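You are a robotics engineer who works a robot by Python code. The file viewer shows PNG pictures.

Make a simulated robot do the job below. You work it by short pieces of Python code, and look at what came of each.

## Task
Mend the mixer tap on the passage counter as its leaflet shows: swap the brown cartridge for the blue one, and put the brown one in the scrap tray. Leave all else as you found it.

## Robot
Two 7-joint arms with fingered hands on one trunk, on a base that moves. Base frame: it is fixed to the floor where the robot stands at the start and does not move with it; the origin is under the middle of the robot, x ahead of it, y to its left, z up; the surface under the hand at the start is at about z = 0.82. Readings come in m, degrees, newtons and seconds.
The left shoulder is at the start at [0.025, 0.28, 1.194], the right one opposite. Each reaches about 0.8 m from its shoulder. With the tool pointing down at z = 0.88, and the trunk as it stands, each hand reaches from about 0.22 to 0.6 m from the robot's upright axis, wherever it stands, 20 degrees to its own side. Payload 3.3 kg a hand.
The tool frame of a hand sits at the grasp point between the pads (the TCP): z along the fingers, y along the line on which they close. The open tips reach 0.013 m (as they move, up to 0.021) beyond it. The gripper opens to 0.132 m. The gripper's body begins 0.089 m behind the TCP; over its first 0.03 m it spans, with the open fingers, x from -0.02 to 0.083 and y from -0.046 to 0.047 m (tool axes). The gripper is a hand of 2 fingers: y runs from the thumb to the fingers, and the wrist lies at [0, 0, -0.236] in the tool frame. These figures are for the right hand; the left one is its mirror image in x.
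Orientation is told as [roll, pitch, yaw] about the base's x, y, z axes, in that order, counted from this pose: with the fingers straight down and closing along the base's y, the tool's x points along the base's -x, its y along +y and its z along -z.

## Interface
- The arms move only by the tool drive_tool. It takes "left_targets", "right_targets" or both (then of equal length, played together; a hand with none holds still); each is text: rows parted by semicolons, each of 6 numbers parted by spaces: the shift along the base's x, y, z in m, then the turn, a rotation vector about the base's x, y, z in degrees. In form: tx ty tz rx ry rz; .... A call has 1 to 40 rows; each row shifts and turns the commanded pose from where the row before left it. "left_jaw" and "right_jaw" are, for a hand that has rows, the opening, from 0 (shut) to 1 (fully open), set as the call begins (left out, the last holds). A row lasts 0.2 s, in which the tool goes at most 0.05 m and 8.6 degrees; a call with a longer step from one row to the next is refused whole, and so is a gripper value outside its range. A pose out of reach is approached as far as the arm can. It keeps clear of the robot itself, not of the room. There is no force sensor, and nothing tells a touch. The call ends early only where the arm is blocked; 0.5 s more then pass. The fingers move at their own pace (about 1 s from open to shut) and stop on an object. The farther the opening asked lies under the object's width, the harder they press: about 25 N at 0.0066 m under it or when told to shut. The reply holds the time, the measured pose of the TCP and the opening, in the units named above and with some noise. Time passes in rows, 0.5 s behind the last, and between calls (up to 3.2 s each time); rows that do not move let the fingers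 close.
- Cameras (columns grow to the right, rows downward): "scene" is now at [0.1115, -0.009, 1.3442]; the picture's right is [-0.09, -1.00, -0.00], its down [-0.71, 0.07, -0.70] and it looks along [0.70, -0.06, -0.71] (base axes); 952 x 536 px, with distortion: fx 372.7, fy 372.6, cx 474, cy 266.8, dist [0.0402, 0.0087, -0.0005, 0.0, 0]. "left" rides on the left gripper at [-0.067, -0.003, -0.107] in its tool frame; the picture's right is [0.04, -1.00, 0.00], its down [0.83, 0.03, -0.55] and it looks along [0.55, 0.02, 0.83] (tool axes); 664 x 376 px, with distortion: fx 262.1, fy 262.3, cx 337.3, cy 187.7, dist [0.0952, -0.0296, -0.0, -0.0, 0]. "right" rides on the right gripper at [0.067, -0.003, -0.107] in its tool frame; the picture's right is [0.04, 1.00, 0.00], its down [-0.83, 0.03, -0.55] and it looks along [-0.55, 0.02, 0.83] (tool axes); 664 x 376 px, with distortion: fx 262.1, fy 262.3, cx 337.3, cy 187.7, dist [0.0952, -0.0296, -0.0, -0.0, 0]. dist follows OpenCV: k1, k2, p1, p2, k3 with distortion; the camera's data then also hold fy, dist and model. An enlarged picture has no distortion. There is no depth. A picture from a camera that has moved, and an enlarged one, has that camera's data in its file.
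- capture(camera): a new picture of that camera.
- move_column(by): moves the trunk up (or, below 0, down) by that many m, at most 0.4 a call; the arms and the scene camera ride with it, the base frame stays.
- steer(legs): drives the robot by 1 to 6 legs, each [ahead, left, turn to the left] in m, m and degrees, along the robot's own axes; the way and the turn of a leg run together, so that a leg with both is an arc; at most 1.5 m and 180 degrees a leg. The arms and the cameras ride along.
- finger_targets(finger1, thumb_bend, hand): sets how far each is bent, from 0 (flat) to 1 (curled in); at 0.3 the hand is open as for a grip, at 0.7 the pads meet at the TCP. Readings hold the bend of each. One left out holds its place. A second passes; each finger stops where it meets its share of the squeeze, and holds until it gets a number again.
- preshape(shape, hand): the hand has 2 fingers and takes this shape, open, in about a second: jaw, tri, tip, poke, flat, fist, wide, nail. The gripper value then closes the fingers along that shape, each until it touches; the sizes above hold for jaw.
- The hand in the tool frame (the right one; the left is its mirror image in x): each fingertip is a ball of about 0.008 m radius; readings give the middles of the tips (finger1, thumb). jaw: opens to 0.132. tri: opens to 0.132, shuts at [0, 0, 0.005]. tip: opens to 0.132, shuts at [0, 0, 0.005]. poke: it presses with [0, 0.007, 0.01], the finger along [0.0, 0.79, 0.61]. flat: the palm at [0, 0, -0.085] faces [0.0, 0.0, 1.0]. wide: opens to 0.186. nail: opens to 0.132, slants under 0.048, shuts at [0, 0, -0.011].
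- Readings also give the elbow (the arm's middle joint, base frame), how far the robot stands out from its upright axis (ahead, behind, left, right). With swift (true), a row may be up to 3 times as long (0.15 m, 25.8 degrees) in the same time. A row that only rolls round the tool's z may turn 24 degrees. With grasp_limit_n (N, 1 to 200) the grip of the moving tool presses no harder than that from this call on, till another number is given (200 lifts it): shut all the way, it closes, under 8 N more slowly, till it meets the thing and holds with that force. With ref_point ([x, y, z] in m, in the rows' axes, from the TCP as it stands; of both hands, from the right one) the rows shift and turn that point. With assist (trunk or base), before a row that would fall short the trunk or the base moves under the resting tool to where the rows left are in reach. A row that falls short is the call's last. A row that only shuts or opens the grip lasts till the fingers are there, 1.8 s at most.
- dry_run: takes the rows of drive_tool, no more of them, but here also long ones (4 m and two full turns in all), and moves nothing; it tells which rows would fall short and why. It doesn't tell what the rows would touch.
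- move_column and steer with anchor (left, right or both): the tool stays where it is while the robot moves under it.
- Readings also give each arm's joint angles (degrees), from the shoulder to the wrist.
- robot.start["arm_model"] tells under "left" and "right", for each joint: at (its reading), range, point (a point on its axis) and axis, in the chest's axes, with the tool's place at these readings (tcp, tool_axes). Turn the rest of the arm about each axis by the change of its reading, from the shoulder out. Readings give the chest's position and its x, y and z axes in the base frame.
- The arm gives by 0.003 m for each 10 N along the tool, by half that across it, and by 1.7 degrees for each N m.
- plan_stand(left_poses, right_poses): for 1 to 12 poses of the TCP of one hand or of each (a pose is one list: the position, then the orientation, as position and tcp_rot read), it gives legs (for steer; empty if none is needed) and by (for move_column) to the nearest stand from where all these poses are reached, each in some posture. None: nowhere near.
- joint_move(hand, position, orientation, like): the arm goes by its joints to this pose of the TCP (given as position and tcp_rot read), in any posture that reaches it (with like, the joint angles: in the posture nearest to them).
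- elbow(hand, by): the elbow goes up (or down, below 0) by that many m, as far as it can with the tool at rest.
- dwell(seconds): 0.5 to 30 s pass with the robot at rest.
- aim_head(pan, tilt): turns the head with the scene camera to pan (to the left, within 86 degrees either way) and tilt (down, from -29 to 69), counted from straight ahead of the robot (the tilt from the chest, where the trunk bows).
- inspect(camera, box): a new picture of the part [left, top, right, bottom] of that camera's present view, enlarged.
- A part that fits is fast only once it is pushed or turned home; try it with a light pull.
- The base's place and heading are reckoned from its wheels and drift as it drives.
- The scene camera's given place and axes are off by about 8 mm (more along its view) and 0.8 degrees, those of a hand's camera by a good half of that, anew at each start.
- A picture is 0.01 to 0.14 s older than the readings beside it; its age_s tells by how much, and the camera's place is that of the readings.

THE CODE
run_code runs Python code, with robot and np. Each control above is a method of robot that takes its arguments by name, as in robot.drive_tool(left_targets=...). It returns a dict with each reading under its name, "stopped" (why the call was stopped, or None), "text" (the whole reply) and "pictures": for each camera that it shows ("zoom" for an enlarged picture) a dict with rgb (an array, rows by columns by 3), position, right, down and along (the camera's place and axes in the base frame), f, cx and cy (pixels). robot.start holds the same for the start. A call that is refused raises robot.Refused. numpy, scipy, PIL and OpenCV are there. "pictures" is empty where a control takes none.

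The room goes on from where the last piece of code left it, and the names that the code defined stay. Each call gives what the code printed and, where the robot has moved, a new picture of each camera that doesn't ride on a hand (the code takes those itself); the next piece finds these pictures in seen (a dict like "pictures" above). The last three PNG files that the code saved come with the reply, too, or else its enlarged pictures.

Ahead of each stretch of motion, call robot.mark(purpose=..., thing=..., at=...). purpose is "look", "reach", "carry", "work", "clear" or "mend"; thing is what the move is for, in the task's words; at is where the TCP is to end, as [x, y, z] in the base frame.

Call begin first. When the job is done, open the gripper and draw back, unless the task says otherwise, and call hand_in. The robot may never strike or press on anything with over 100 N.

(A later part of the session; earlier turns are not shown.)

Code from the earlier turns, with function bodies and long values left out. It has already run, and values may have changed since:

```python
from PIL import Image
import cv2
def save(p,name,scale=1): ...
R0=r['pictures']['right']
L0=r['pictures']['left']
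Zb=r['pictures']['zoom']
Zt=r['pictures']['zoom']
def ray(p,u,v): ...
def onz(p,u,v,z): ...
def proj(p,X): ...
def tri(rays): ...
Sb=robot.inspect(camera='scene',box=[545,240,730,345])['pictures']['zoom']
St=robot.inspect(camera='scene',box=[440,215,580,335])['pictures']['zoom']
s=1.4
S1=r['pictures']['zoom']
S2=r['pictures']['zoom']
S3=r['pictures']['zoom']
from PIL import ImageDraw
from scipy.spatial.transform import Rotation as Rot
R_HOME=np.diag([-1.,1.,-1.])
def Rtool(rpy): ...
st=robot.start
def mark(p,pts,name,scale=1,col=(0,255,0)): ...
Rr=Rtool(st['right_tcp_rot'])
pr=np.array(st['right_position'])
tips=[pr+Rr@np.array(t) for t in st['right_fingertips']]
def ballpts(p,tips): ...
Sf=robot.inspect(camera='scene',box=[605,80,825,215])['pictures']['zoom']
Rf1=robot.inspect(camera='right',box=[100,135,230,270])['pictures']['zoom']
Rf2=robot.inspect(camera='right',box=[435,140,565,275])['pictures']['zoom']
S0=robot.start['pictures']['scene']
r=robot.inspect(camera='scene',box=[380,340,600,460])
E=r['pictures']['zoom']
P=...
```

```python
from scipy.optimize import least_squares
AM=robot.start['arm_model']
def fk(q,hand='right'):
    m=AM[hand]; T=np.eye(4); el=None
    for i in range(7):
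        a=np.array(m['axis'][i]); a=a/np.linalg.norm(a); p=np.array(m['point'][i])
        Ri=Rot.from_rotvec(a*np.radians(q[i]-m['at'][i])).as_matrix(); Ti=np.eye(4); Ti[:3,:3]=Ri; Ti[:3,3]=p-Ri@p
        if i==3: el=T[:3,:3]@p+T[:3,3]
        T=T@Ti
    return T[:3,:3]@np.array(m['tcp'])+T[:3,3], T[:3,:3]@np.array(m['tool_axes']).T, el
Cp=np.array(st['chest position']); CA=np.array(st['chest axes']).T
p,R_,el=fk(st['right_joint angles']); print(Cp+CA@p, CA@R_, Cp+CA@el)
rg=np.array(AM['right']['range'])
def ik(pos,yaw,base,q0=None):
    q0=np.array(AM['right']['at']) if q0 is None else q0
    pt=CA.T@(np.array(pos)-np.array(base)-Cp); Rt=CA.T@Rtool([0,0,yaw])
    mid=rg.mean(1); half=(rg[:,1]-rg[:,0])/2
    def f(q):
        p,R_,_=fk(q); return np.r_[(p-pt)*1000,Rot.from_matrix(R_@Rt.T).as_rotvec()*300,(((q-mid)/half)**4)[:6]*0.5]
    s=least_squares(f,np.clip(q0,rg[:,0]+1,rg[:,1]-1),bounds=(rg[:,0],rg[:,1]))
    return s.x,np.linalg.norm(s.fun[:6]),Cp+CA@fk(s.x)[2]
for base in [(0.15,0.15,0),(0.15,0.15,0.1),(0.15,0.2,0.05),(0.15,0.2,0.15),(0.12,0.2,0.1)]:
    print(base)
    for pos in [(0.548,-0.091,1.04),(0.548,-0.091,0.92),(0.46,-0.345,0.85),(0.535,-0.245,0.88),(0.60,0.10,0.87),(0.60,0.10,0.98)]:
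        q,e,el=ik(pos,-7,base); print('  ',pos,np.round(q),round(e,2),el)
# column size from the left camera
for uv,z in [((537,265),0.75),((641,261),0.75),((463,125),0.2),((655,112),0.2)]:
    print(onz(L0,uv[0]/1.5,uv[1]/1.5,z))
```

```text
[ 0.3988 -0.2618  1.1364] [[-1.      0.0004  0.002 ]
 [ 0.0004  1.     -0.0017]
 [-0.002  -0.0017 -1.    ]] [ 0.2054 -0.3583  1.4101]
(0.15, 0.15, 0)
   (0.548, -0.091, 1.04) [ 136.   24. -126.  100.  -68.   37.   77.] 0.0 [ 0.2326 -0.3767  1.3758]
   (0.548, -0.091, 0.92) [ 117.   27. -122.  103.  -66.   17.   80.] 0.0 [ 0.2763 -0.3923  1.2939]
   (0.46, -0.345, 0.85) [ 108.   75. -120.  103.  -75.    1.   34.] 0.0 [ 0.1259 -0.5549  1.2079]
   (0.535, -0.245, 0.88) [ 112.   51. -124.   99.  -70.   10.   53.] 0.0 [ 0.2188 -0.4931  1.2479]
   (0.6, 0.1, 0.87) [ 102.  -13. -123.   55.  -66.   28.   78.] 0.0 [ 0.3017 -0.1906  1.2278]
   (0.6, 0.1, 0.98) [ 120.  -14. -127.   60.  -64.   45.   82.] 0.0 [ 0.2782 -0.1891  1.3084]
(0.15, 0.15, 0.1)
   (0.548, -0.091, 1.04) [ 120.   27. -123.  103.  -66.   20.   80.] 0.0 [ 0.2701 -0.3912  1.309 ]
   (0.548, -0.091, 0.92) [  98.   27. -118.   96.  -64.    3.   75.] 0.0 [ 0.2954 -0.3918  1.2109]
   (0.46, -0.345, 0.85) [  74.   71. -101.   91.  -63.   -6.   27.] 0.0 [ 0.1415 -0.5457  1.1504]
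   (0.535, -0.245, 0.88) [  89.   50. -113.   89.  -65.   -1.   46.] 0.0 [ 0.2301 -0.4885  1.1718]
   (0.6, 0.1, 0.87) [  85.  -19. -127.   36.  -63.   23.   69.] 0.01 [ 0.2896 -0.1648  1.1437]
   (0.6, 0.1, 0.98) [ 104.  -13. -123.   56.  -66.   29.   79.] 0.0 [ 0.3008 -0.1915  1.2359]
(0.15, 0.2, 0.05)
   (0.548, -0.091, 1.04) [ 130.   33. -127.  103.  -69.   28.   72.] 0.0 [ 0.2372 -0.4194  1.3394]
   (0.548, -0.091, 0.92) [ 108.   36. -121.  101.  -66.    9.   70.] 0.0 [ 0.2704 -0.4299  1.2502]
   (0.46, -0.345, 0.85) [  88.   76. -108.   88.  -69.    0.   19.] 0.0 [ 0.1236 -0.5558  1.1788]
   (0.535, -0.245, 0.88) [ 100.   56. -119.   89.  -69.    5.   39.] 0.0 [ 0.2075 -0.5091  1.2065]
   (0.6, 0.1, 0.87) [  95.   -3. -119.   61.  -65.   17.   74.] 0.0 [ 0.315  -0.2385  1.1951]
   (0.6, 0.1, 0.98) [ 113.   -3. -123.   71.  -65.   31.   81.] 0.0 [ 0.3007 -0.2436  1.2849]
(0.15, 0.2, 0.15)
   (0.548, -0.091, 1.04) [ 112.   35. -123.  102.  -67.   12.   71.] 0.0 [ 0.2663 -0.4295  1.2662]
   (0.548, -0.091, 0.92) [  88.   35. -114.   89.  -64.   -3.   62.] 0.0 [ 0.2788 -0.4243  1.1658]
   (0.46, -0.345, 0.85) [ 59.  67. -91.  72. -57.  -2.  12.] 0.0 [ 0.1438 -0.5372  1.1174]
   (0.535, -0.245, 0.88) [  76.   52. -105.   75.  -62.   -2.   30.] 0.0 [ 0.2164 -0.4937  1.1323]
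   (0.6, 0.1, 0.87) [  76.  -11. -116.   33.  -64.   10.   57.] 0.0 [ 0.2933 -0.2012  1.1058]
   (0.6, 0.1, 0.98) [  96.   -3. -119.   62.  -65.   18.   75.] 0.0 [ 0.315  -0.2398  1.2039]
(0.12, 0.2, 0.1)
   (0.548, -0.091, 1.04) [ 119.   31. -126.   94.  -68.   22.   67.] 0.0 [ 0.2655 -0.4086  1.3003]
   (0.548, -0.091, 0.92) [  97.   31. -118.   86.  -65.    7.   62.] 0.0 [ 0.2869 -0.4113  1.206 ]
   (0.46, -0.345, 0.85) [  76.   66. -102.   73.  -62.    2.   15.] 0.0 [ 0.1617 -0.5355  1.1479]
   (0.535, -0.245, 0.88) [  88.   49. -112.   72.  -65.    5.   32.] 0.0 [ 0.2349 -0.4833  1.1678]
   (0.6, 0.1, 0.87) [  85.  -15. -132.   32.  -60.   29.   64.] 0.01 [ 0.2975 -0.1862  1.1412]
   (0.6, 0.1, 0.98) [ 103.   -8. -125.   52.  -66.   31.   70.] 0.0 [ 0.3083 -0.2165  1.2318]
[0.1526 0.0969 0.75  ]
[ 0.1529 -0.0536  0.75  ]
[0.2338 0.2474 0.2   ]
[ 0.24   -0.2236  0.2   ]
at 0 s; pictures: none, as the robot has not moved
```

```python
def rows_abs(p0,y0,wps):
    out=[];p=np.array(p0,float);y=y0
    for w in wps:
        d=np.array(w[:3])-p; out.append('%.4f %.4f %.4f 0 0 %.2f'%(*d,w[3]-y)); p=np.array(w[:3],float); y=w[3]
    return '; '.join(out)
for sh in ([0.15,0.2,0],[0.15,0.17,0]):
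    p0=np.array(st['right_position'])+sh
    print(sh)
    print(robot.dry_run(right_targets=rows_abs(p0,0,[(0.548,-0.091,0.97,-7),(0.548,-0.091,1.02,-7),(0.46,-0.27,0.95,-30),(0.46,-0.27,0.85,-30),(0.46,-0.27,0.95,-30),(0.548,-0.091,1.02,-7),(0.46,-0.345,0.95,-7),(0.46,-0.345,0.85,-7),(0.548,-0.091,1.02,-7),(0.548,-0.091,0.92,-7),(0.548,-0.091,1.0,-7),(0.62,0.1,1.0,-7),(0.62,0.1,0.87,-7),(0.62,0.1,1.0,-7),(0.535,-0.245,1.0,-7),(0.535,-0.245,0.88,-7)]))['text'])
    print(robot.dry_run(right_targets=rows_abs(p0,0,[(0.548,-0.091,0.92,-7),(0.548,-0.091,0.92,-100),(0.548,-0.091,0.92,60),(0.548,-0.091,0.92,220)]))['text'])
```

```text
[0.15, 0.2, 0]
right hand would fall short: row 7 (row 7: joint 3, 5 at its end (1 is at the shoulder); short by 0.016 m and 0.0 degrees; another posture of the arm reaches the last pose; with assist the robot looks for a place from which the rows are in reach)
right fingertips at the last pose, as now bent (base frame): [[0.393, -0.371, 0.876], [0.375, -0.518, 0.876]]
every row is in reach
right fingertips at the last pose, as now bent (base frame): [[0.445, -0.347, 0.916], [0.35, -0.233, 0.916]]
[0.15, 0.17, 0]
every row is in reach
right fingertips at the last pose, as now bent (base frame): [[0.393, -0.341, 0.876], [0.375, -0.488, 0.876]]
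every row is in reach
right fingertips at the last pose, as now bent (base frame): [[0.445, -0.317, 0.916], [0.35, -0.203, 0.916]]
at 0 s; pictures: scene
```

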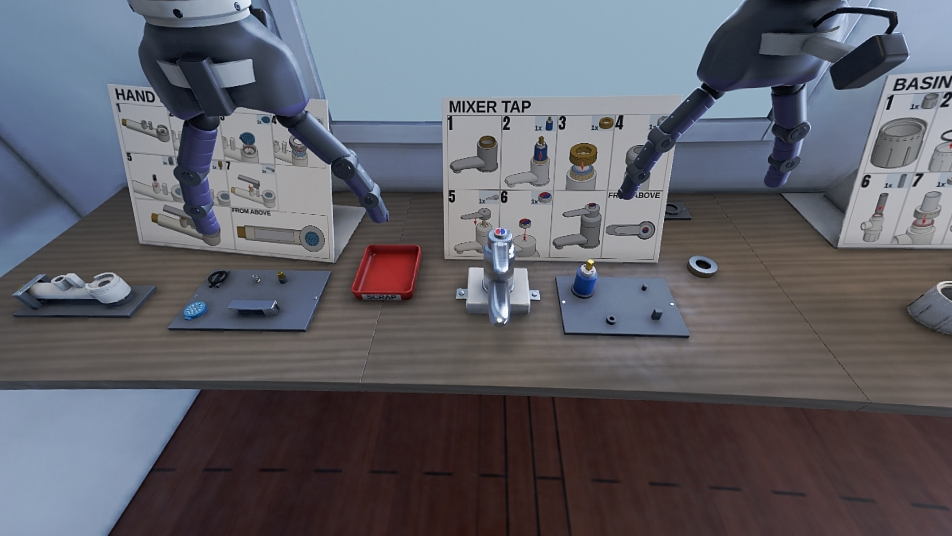

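```python
def brief(r):
    print('t',r['time'],'stopped',r['stopped'],'| pos',r['right_position'],'rot',r['right_tcp_rot'],'w',r['right_width'],'| tips',r['right_fingertips'],'| q',r['right_joint angles'],'| chest',r['chest position'])
robot.mark(purpose='reach',thing='mixer tap',at=[0.552,-0.102,1.135])
r=robot.steer(legs=[[0.15,0.16,0]]); brief(r); print(r['robot x, y, heading'])
r=robot.aim_head(pan=-42,tilt=47); brief(r); last=r
print(r['text'])
P1=robot.capture(camera='right')['pictures']['right']; save(P1,'a.png',1.5)
```

```text
t 2.4 stopped None | pos [0.5568, -0.1014, 1.1341] rot [0.1, 0.1, -0.2] w 0.132 | tips [[0.0003, 0.0742, 0.0052], [-0.0003, -0.0743, 0.0051]] | q [145.3, 19.9, -126.9, 85.0, -83.8, 50.1, 50.9] | chest [0.1625, 0.1611, 1.1928]
[0.1527, 0.1634, 0.0]
t 3.9 stopped None | pos [0.557, -0.1013, 1.134] rot [0.1, 0.1, -0.2] w 0.132 | tips [[0.0003, 0.0742, 0.0052], [-0.0003, -0.0743, 0.0051]] | q [145.3, 19.9, -126.9, 85.0, -83.8, 50.1, 50.9] | chest [0.1626, 0.1612, 1.1928]
time: 3.9
left_position: [0.5424, 0.2924, 1.1408]
left_tcp_rot: [0.1, 0.2, -0.2]
left_width: 0.132
left_shape: jaw
left_bend: [0.3, 0.3]
left_fingertips: [[0.0007, 0.0743, 0.0052], [0.0003, -0.0751, 0.0057]]
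left_joint angles: [142.1, 4.0, -115.0, 78.8, -83.8, 52.9, -114.0]
left_elbow: [0.3742, 0.4352, 1.4101]
right_position: [0.557, -0.1013, 1.134]
right_tcp_rot: [0.1, 0.1, -0.2]
right_width: 0.132
right_shape: jaw
right_bend: [0.3, 0.3]
right_fingertips: [[0.0003, 0.0742, 0.0052], [-0.0003, -0.0743, 0.0051]]
right_joint angles: [145.3, 19.9, -126.9, 85.0, -83.8, 50.1, 50.9]
right_elbow: [0.3596, -0.1952, 1.4127]
trunk travel left (down, up): [-0.475, 0.286]
robot x, y, heading: [0.1527, 0.1634, 0.0]
stands out: [0.479, 0.311, 0.344, 0.434]
chest position: [0.1626, 0.1612, 1.1928]
chest axes: [[0.9996, -0.0028, -0.0296], [0.0028, 1.0, 0.0007], [0.0296, -0.0007, 0.9996]]
head pan, tilt: [-42.0, 47.1]
at 4 s; pictures: scene, a.png
```

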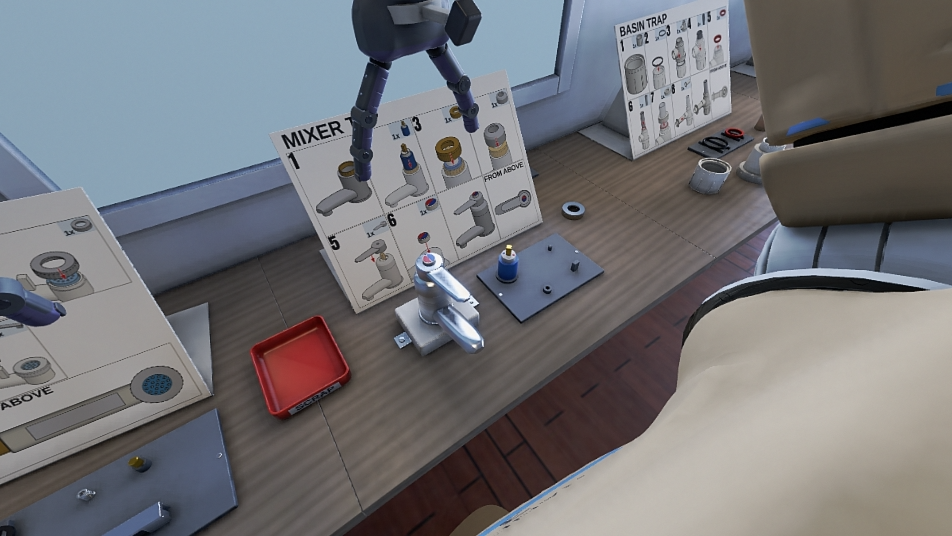

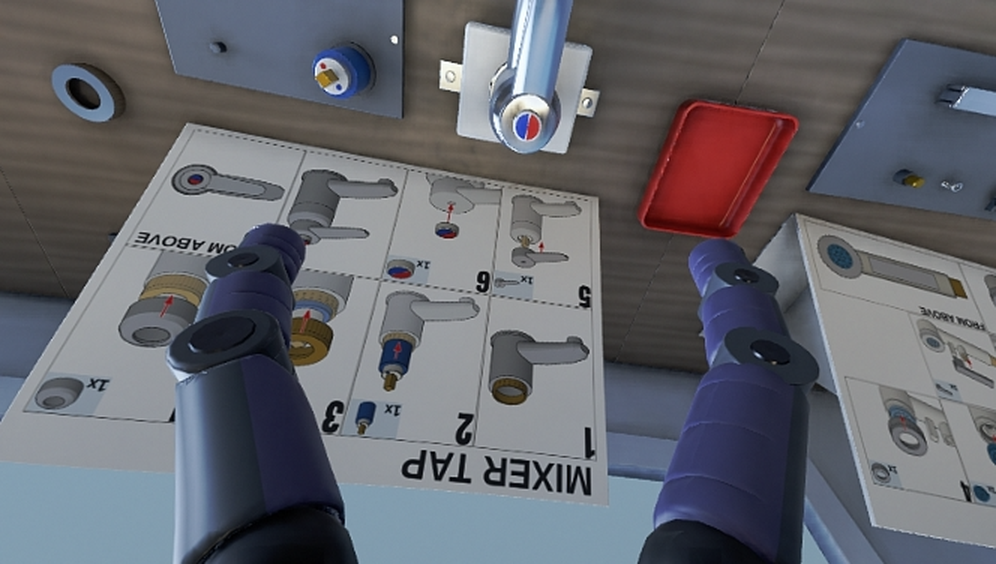

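```python
import time
SZ={'scene':(952,536),'right':(664,376),'left':(664,376)}
def zoom(cam,box): return robot.inspect(camera=cam,box=[int(round(b)) for b in box])['pictures']['zoom']
def mosaic(cam,box,z=3):
    W,H=SZ[cam]; tw,th=W/z,H/z
    nx=int(np.ceil((box[2]-box[0]-tw)/(tw*0.85)))+1; ny=int(np.ceil((box[3]-box[1]-th)/(th*0.85)))+1
    T=[]
    for y in np.linspace(box[1],max(box[1],box[3]-th),max(ny,1)):
        for x in np.linspace(box[0],max(box[0],box[2]-tw),max(nx,1)):
            T.append(zoom(cam,[x,y,x+tw,y+th]))
    f=np.median([t['f'] for t in T])
    x0=min(-t['cx']/t['f'] for t in T); x1=max((t['rgb'].shape[1]-t['cx'])/t['f'] for t in T)
    y0=min(-t['cy']/t['f'] for t in T); y1=max((t['rgb'].shape[0]-t['cy'])/t['f'] for t in T)
    cx,cy=-x0*f,-y0*f; w,h=int((x1-x0)*f),int((y1-y0)*f)
    acc=np.zeros((h,w,3),np.float32); ws=np.zeros((h,w),np.float32)
    for t in T:
        s=f/t['f']; A=np.array([[s,0,cx-s*t['cx']],[0,s,cy-s*t['cy']]])
        hh,ww=t['rgb'].shape[:2]
        wt=np.outer(np.minimum(np.arange(hh),np.arange(hh)[::-1]).clip(0,30),np.minimum(np.arange(ww),np.arange(ww)[::-1]).clip(0,30)).astype(np.float32)
        wv=cv2.warpAffine(wt,A,(w,h)); acc+=cv2.warpAffine(t['rgb'].astype(np.float32),A,(w,h),flags=cv2.INTER_CUBIC,borderMode=cv2.BORDER_REPLICATE)*wv[...,None]; ws+=wv
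    out={k:T[0][k] for k in ('position','right','down','along')}
    out.update(f=f,cx=cx,cy=cy,rgb=(acc/np.maximum(ws,1e-6)[...,None]).clip(0,255).astype(np.uint8),cam=cam)
    return out
t=time.time()
V={}
def snap(name,r,box=(0,0,664,376),z=3):
    m=mosaic('right',box,z); m['tcp']=np.array(r['right_position']); m['rot']=np.array(r['right_tcp_rot']); m['r']={k:v for k,v in r.items() if k not in('pictures','text')}; V[name]=m; return m
m=snap('h1',last); print(time.time()-t,m['rgb'].shape,m['f']); save(m,'a.png',0.7)
SM=mosaic('scene',(230,0,640,430),4); print(time.time()-t,SM['rgb'].shape,SM['f']); save(SM,'b.png',0.7)
Rr=Rtool(last['right_tcp_rot']); print(Rr.T@(m['position']-m['tcp']),Rr.T@m['right'],Rr.T@m['down'],Rr.T@m['along'])
Rr=Rtool(st['right_tcp_rot']); print(Rr.T@(R0['position']-np.array(st['right_position'])),Rr.T@R0['right'],Rr.T@R0['down'],Rr.T@R0['along'])
```

```text
17.888354778289795 (1124, 1958, 3) 812.6
33.394124269485474 (1708, 1637, 3) 1500.6999999999998
[ 0.0671 -0.0024 -0.1077] [0.0401 0.9992 0.0004] [-0.8337  0.0338 -0.5511] [-0.5507  0.0218  0.8344]
[ 0.0664 -0.0021 -0.1069] [0.0397 0.9992 0.0008] [-0.8325  0.0335 -0.5531] [-0.5526  0.0213  0.8332]
at 4 s; pictures: a.png, b.png
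```

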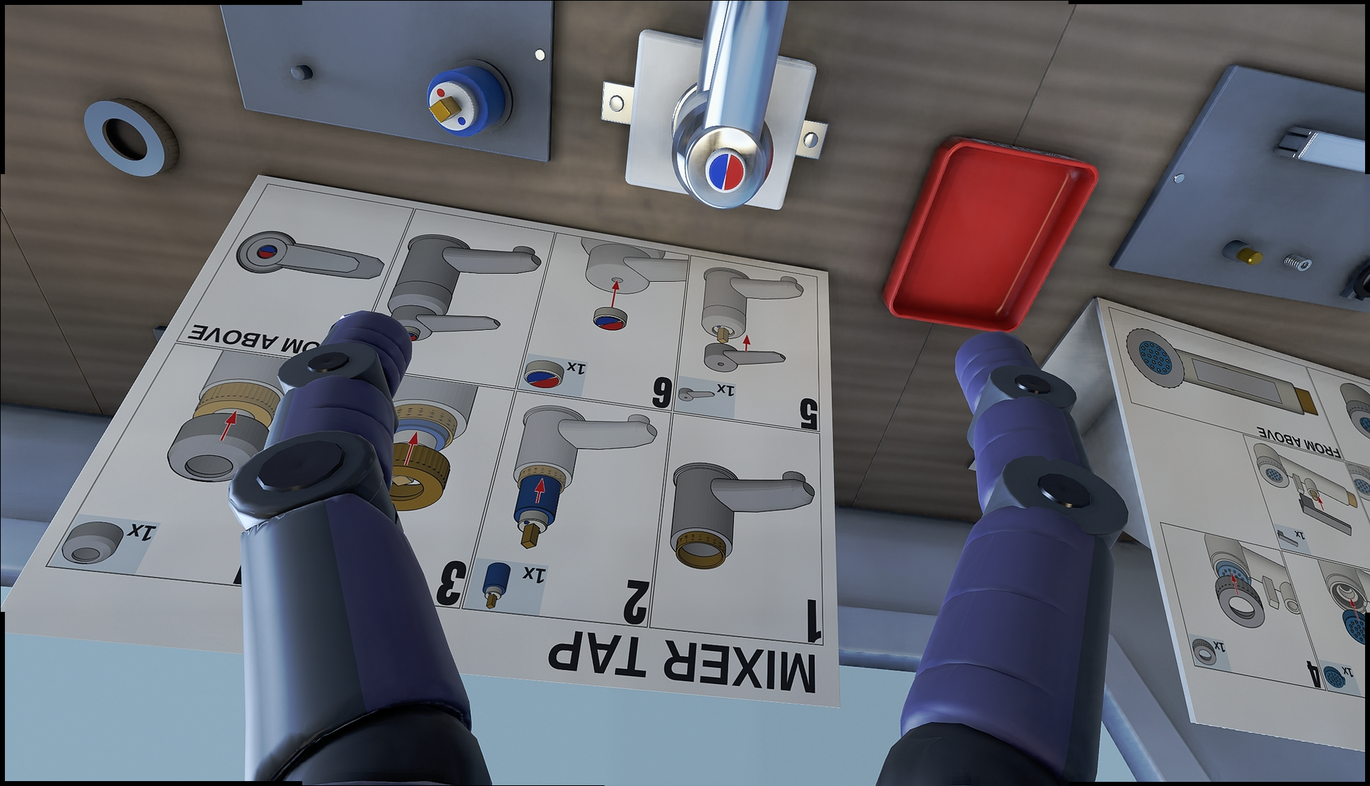

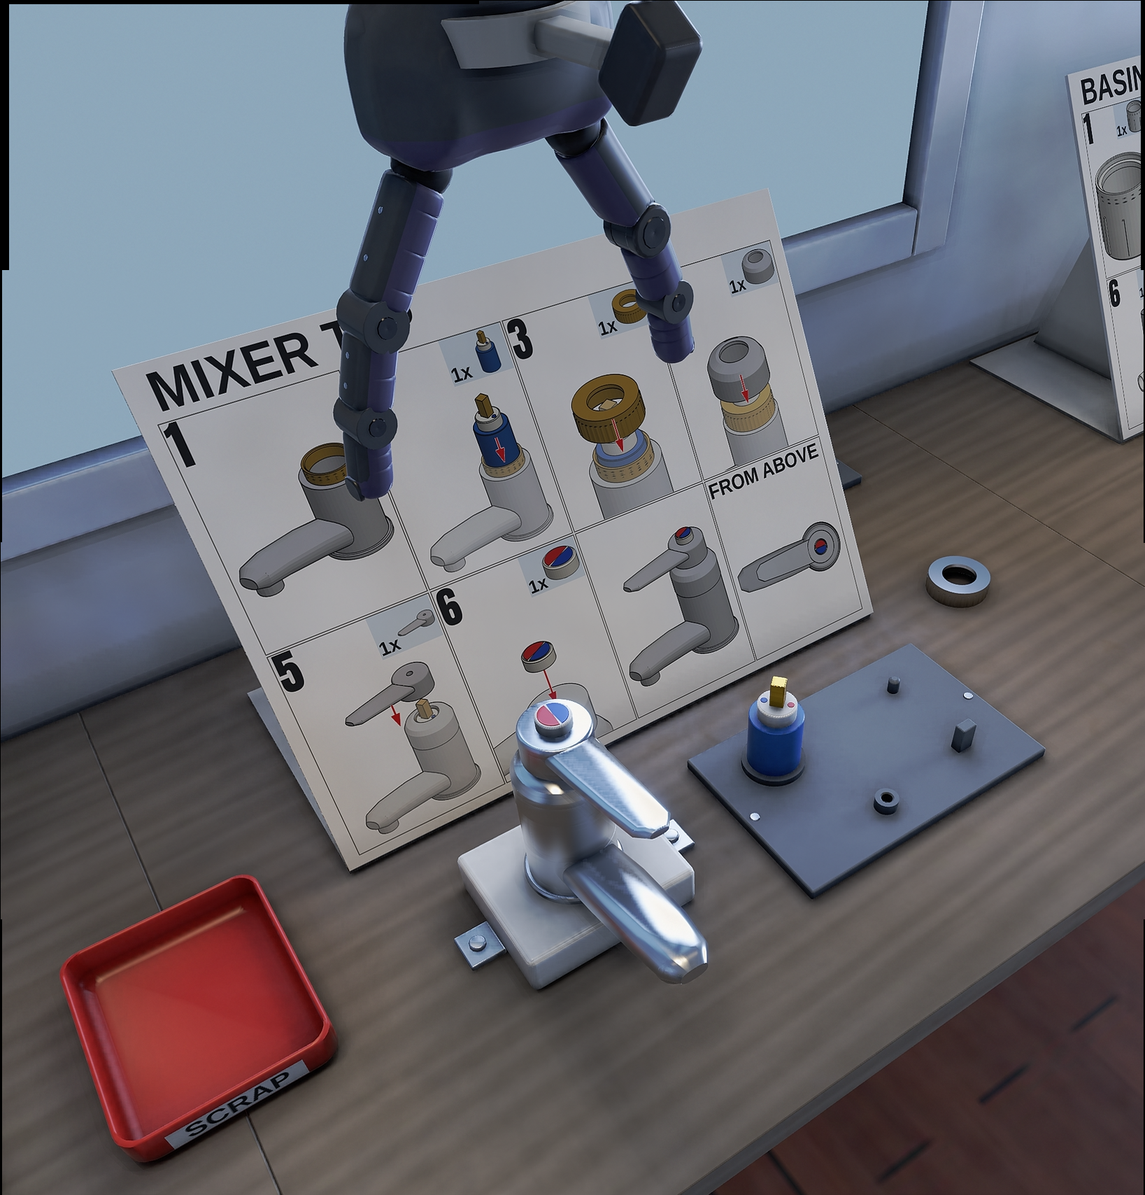

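```python
k=1/0.7
def px(u,v,s): return ((u+0.5)/s-0.5,(v+0.5)/s-0.5)
H1=V['h1']
for name,a,b in [('cap',(552,715),(725,171)),('screwL',(755,817),(540,55)),('br1',(477,942),(811,140)),('stem',(779,682),(441,109)),('peg',(894,680),(298,73)),('leaf TL',(112,368),(839,707)),('leaf BL',(352,867),(828,271)),('leaf BR',(872,612),(258,176)),('board far L',(688,763),(549,160)),('board far R',(912,645),(245,108))]:
    print(name,*tri([ray(SM,*px(*a,0.7)),ray(H1,*px(*b,0.7))]))
# leaflet reference texture
LW,LH=1260,891
cs=np.float32([px(112,368,.7),px(768,188,.7),px(872,612,.7),px(352,867,.7)])
Hs=cv2.getPerspectiveTransform(np.float32([[0,0],[LW,0],[LW,LH],[0,LH]]),cs)
REF=cv2.warpPerspective(SM['rgb'],Hs,(LW,LH),flags=cv2.INTER_CUBIC|cv2.WARP_INVERSE_MAP); save(REF,'a.png')
Zc=zoom('scene',[400,240,490,320]); save(Zc,'b.png',1.3)
Zh=zoom('right',[295,45,405,115]); save(Zh,'c.png',1.6)
```

```text
cap [ 0.5467 -0.0882  0.9736] [0.0003, 0.0003]
screwL [ 0.5114 -0.2005  0.832 ] [0.002, 0.002]
br1 [ 0.5547 -0.0239  0.8282] [0.0014, 0.0014]
stem [ 0.5343 -0.2382  0.9067] [0.0017, 0.0017]
peg [ 0.526  -0.3476  0.8429] [0.0021, 0.0021]
leaf TL [ 0.7947 -0.0156  1.081 ] [0.0006, 0.0006]
leaf BL [0.6453 0.0022 0.8311] [0.0012, 0.0012]
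leaf BR [ 0.592  -0.4049  0.8291] [0.0016, 0.0016]
board far L [ 0.5735 -0.2017  0.8294] [0.0017, 0.0017]
board far R [ 0.5489 -0.3981  0.8287] [0.0023, 0.0023]
at 4 s; pictures: a.png, b.png, c.png
```

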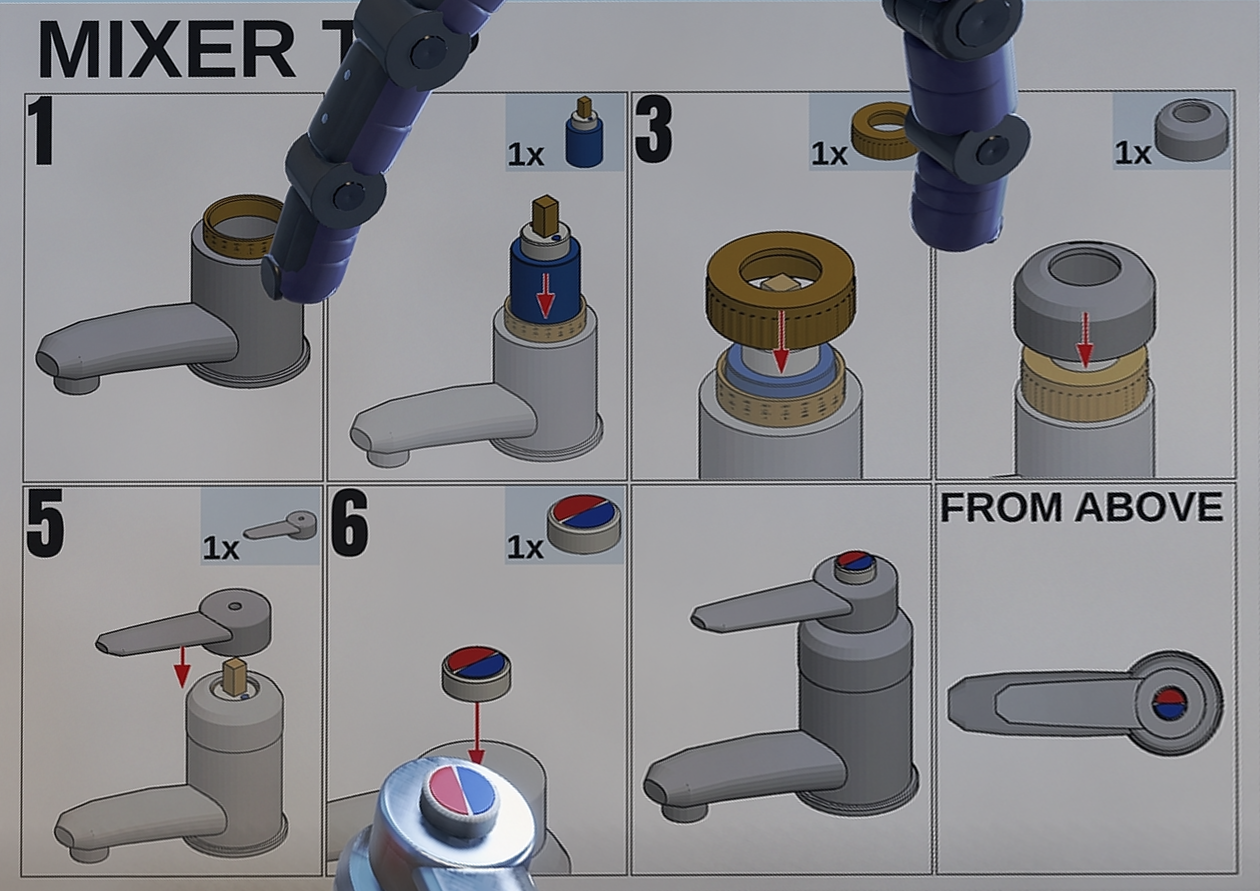

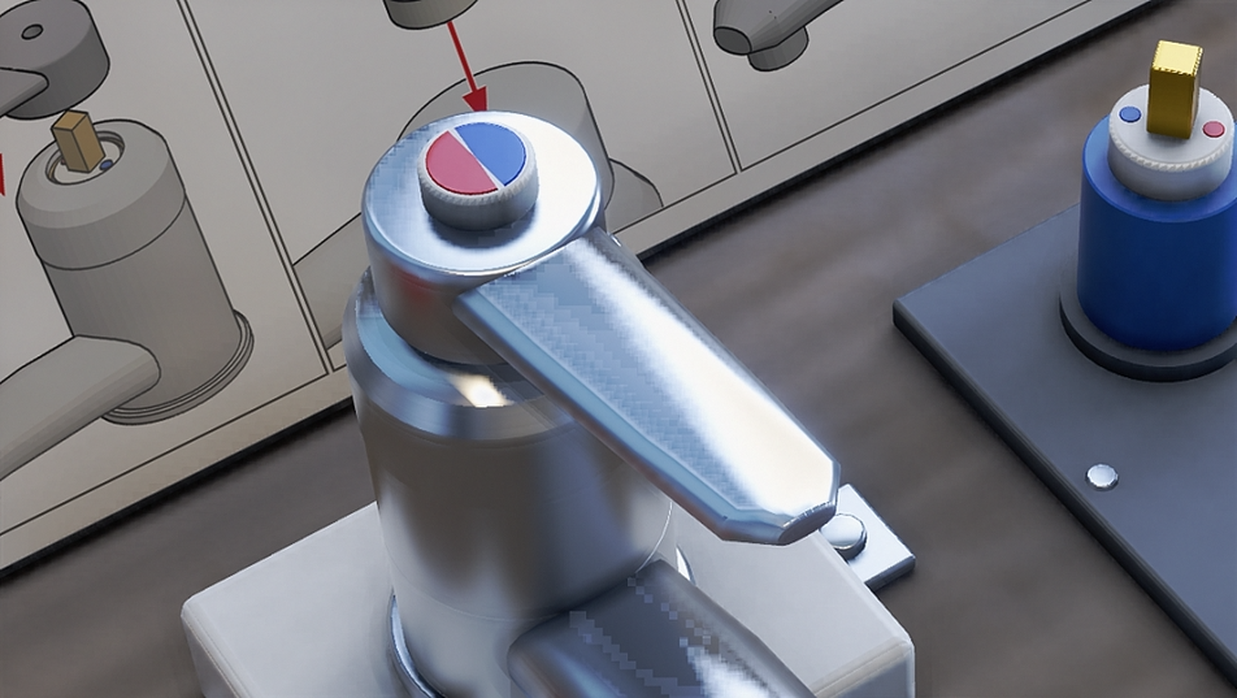

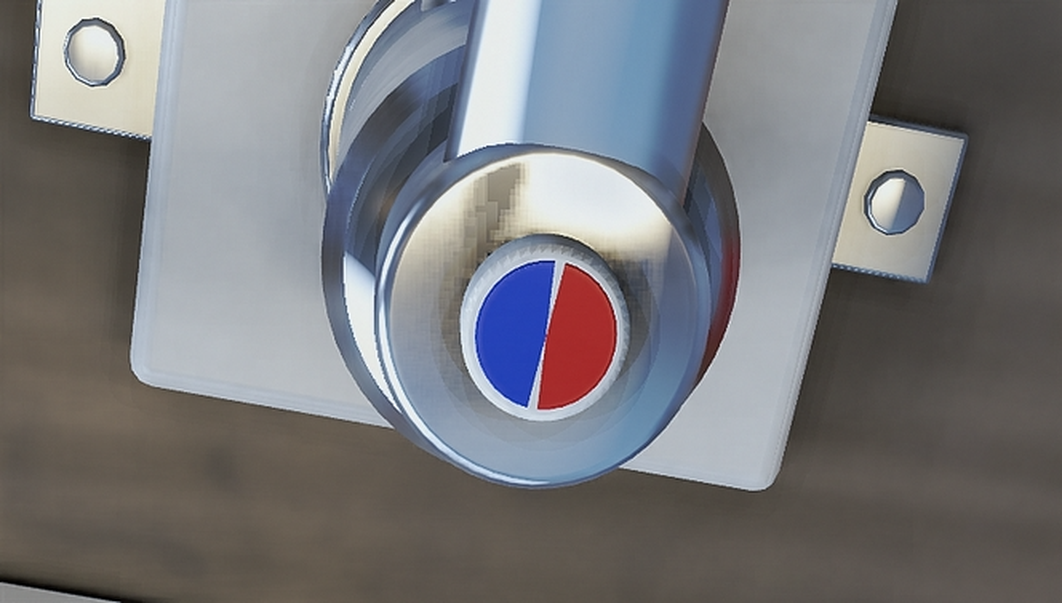

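```python
MOUNT=[]
def addmount(r,p):
    Rr=Rtool(r['right_tcp_rot']); Rc=np.array([p['right'],p['down'],p['along']]).T
    MOUNT.append((Rr.T@(p['position']-np.array(r['right_position'])),Rr.T@Rc))
addmount(st,R0); addmount(last,H1)
def nom():
    return np.mean([m[0] for m in MOUNT],0), Rot.from_matrix([m[1] for m in MOUNT]).mean().as_matrix()
def toolpose(p):
    t,Rm=nom(); Rc=Rot.from_matrix(np.array([p['right'],p['down'],p['along']]).T).as_matrix(); Rt=Rc@Rm.T
    return p['position']-Rt@t, Rt
def rpy(Rt): return Rot.from_matrix(Rt@R_HOME.T).as_euler('xyz',degrees=True)
cmd={'p':toolpose(H1)[0].copy(),'yaw':float(rpy(toolpose(H1)[1])[2])}
print(cmd,rpy(toolpose(H1)[1]))
def path(wps,vmax=0.035,wmax=8.0,blend=0.03,ease=True):
    """rows through waypoints (x,y,z,yaw), corners rounded, eased at the ends"""
    P=[np.r_[cmd['p'],cmd['yaw']]]+[np.array(w,float) for w in wps]
    pts=[P[0]]
    for i in range(1,len(P)-1):
        a,b,c=P[i-1],P[i],P[i+1]; la=np.linalg.norm((b-a)[:3]); lc=np.linalg.norm((c-b)[:3])
        if blend<=0 or la<1e-6 or lc<1e-6: pts.append(b); continue
        s=b+(a-b)*min(0.5,blend/la); e=b+(c-b)*min(0.5,blend/lc)
        for t in np.linspace(0,1,9): pts.append((1-t)**2*s+2*t*(1-t)*b+t*t*e)
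    pts.append(P[-1]); pts=np.array(pts); d=np.diff(pts,axis=0)
    L=np.r_[0,np.cumsum(np.maximum(np.linalg.norm(d[:,:3],axis=1)/vmax,np.abs(d[:,3])/wmax)+1e-9)]
    n=max(1,int(np.ceil(L[-1]+(1.0 if ease and L[-1]>1 else 0))))
    w=np.ones(n)
    if ease and n>=3: w[0]=w[-1]=0.5
    s=np.r_[0,np.cumsum(w)]/w.sum()*L[-1]
    Q=np.array([np.interp(s,L,pts[:,k]) for k in range(4)]).T
    return np.diff(Q,axis=0),P[-1]
LOG=[]
def go(wps,jaw=None,dry=False,limit=None,pre=0,post=0,**kw):
    global last
    D,end=path(wps,**kw)
    D=np.r_[np.zeros((pre,4)),D,np.zeros((post,4))]
    txt='; '.join('%.6f %.6f %.6f 0 0 %.4f'%tuple(d) for d in D)
    if dry: return robot.dry_run(right_targets=txt)['text']
    a={'right_targets':txt}
    if jaw is not None: a['right_jaw']=float(jaw)
    if limit is not None: a['grasp_limit_n']=limit
    r=robot.drive_tool(**a); last=r
    cmd['p']=end[:3].copy(); cmd['yaw']=float(end[3])
    p=r['pictures'].get('right') or robot.capture(camera='right')['pictures']['right']
    r['hp']=p; addmount(r,p); tp,Rt=toolpose(p); r['tp']=tp; r['Rt']=Rt
    LOG.append((r['time'],end,tp,rpy(Rt),r['right_width'],r['right_fingertips'],r['right_joint angles']))
    print('t',r['time'],'rows',len(D),'stopped',r['stopped'],'| cmd',end,'| tool',tp,np.round(rpy(Rt),2),'err mm',np.round((tp-end[:3])*1000,1),'| w',r['right_width'],r['right_fingertips'],'| q',r['right_joint angles'])
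    if 'short' in r['text'] or 'block' in r['text']: print(r['text'])
    return r
robot.mark(purpose='reach',thing='cap of the mixer tap',at=[0.547,-0.088,0.972])
r=go([(0.547,-0.088,1.05,-7.3)],jaw=0.3)
print(r['pictures'].keys())
m=snap('h2',r); save(m,'a.png',0.7)
SM2=mosaic('scene',(230,0,640,430),4); save(SM2,'b.png',0.7); print(SM2['position'],SM['position'],SM2['along'],SM['along'])
```

```text
{'p': array([ 0.5565, -0.1014,  1.1343]), 'yaw': -0.18732149013038848} [ 0.1071  0.1644 -0.1873]
t 5.8 rows 4 stopped None | cmd [ 0.547 -0.088  1.05  -7.3  ] | tool [ 0.5442 -0.0867  1.051 ] [ 0.25 -0.02 -7.38] err mm [-2.8  1.3  1. ] | w 0.036 [[0.0003, 0.0183, 0.0033], [-0.0006, -0.0289, 0.0039]] | q [138.9, 26.0, -125.3, 102.7, -69.6, 38.0, 77.6]
dict_keys([])
[0.2417 0.1038 1.3402] [0.2417 0.1039 1.341 ] [ 0.5023 -0.4563 -0.7345] [ 0.5024 -0.4563 -0.7345]
at 6 s; pictures: scene, a.png, b.png
```

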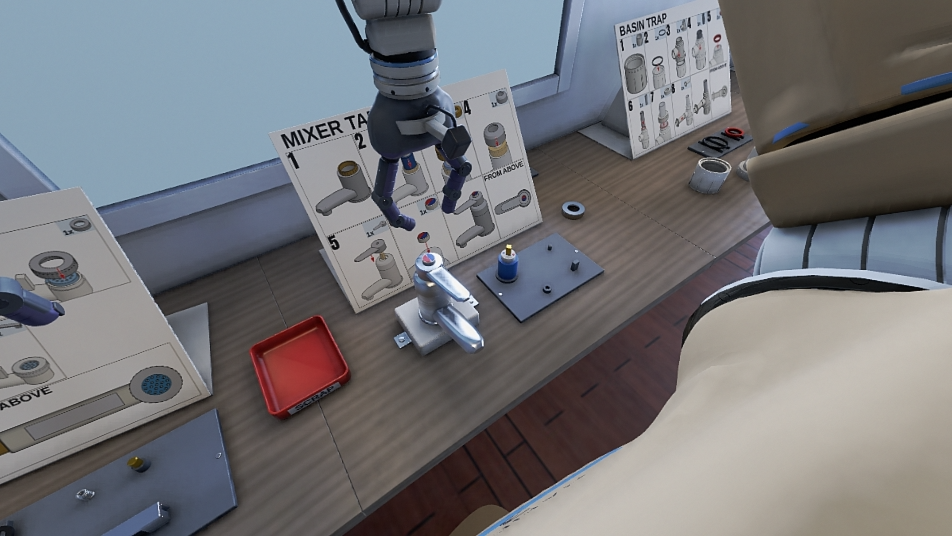

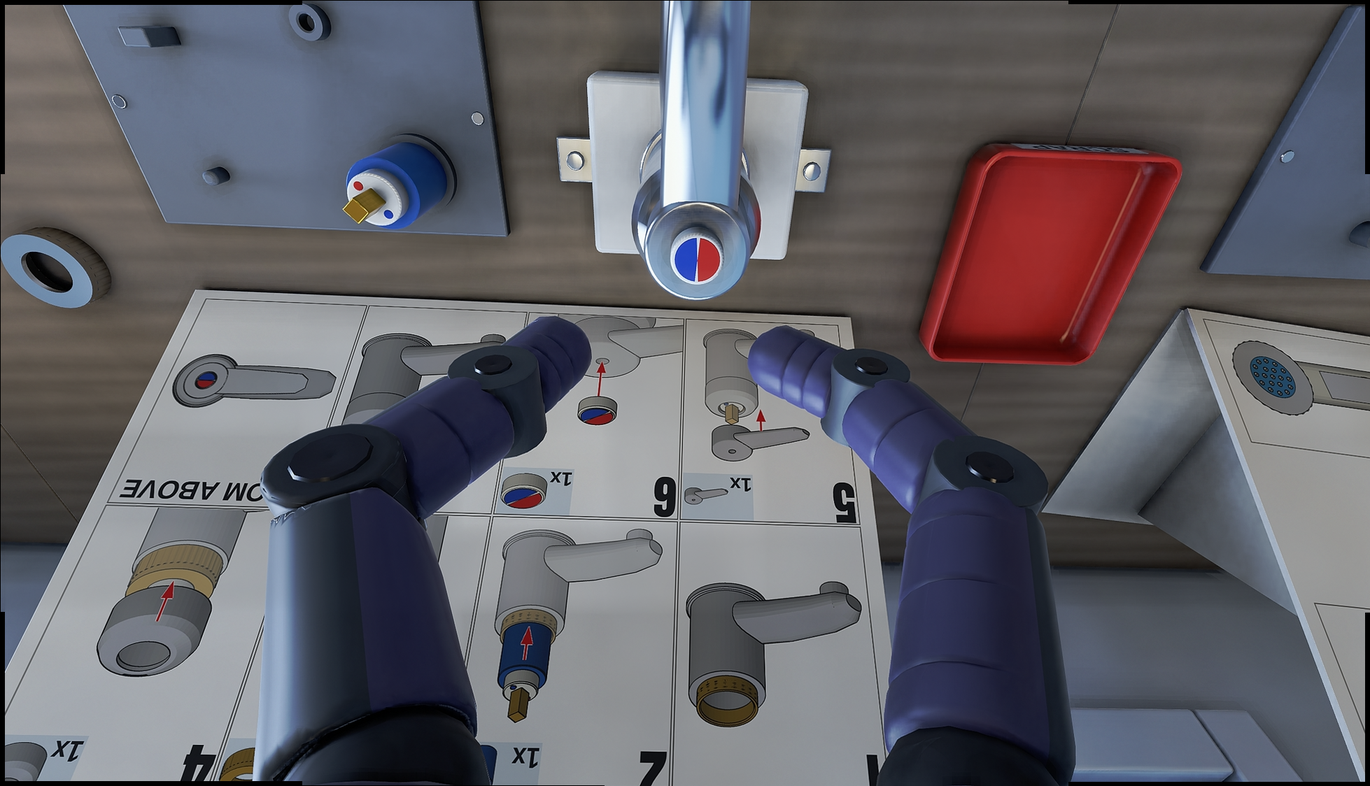

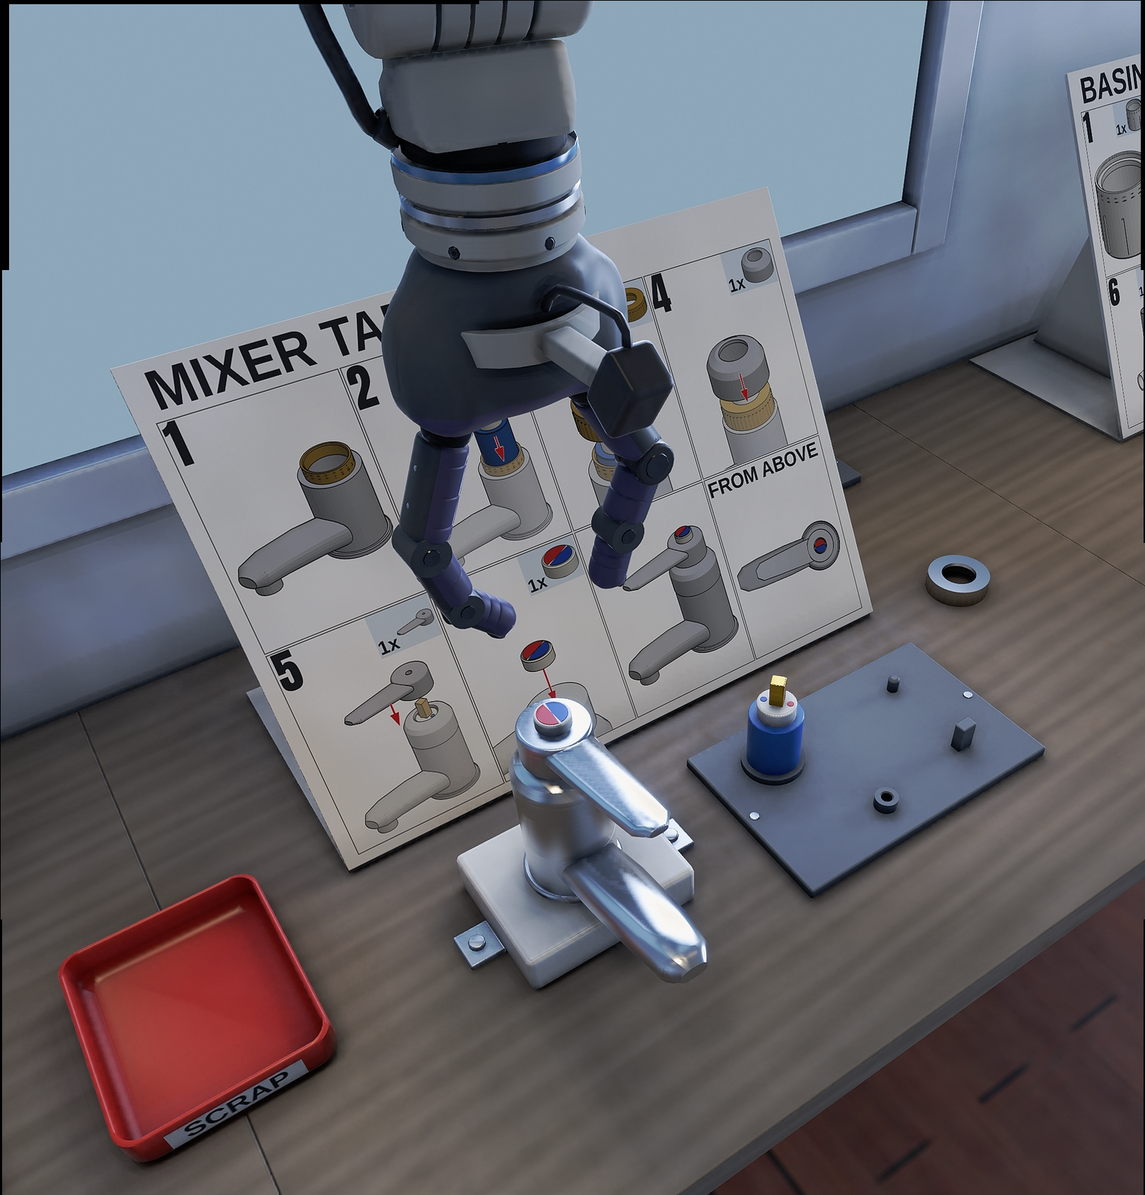

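```python
r=robot.capture(camera='right'); print({k:v for k,v in r.items() if k!='pictures'})
print(r['pictures']['right']['position'],last['hp']['position'],V['h2']['position'])
print(last['text'])
Zf=zoom('scene',[360,165,490,280]); save(Zf,'a.png',1.4)
Zg=zoom('right',[220,90,450,220]); save(Zg,'b.png',2)
```

```text
{'stopped': None, 'text': 'taken', 'taken': ''}
[ 0.4777 -0.0815  1.1584] [ 0.4777 -0.0815  1.1584] [ 0.4777 -0.0815  1.1584]
time: 5.8
left_position: [0.5423, 0.2923, 1.1408]
left_tcp_rot: [0.1, 0.2, -0.2]
left_width: 0.132
left_shape: jaw
left_bend: [0.3, 0.3]
left_fingertips: [[0.0007, 0.0743, 0.0052], [0.0003, -0.0751, 0.0057]]
left_joint angles: [142.2, 3.9, -115.1, 78.6, -83.9, 53.1, -114.2]
left_elbow: [0.3754, 0.4385, 1.4125]
right_position: [0.544, -0.0855, 1.0507]
right_tcp_rot: [0.2, 0.0, -7.4]
right_width: 0.036
right_shape: jaw
right_bend: [0.65, 0.57]
right_fingertips: [[0.0003, 0.0183, 0.0033], [-0.0006, -0.0289, 0.0039]]
right_joint angles: [138.9, 26.0, -125.3, 102.7, -69.6, 38.0, 77.6]
right_elbow: [0.3758, -0.2234, 1.3805]
right joints allow a turn about the tool's z of: [100.0, -250.0]
trunk travel left (down, up): [-0.475, 0.286]
robot x, y, heading: [0.1527, 0.1634, 0.0]
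stands out: [0.479, 0.311, 0.344, 0.459]
chest position: [0.1641, 0.1621, 1.1928]
chest axes: [[0.9996, -0.0028, -0.0298], [0.0028, 1.0, 0.0007], [0.0298, -0.0008, 0.9996]]
head pan, tilt: [-42.0, 47.1]
at 6 s; pictures: a.png, b.png
```

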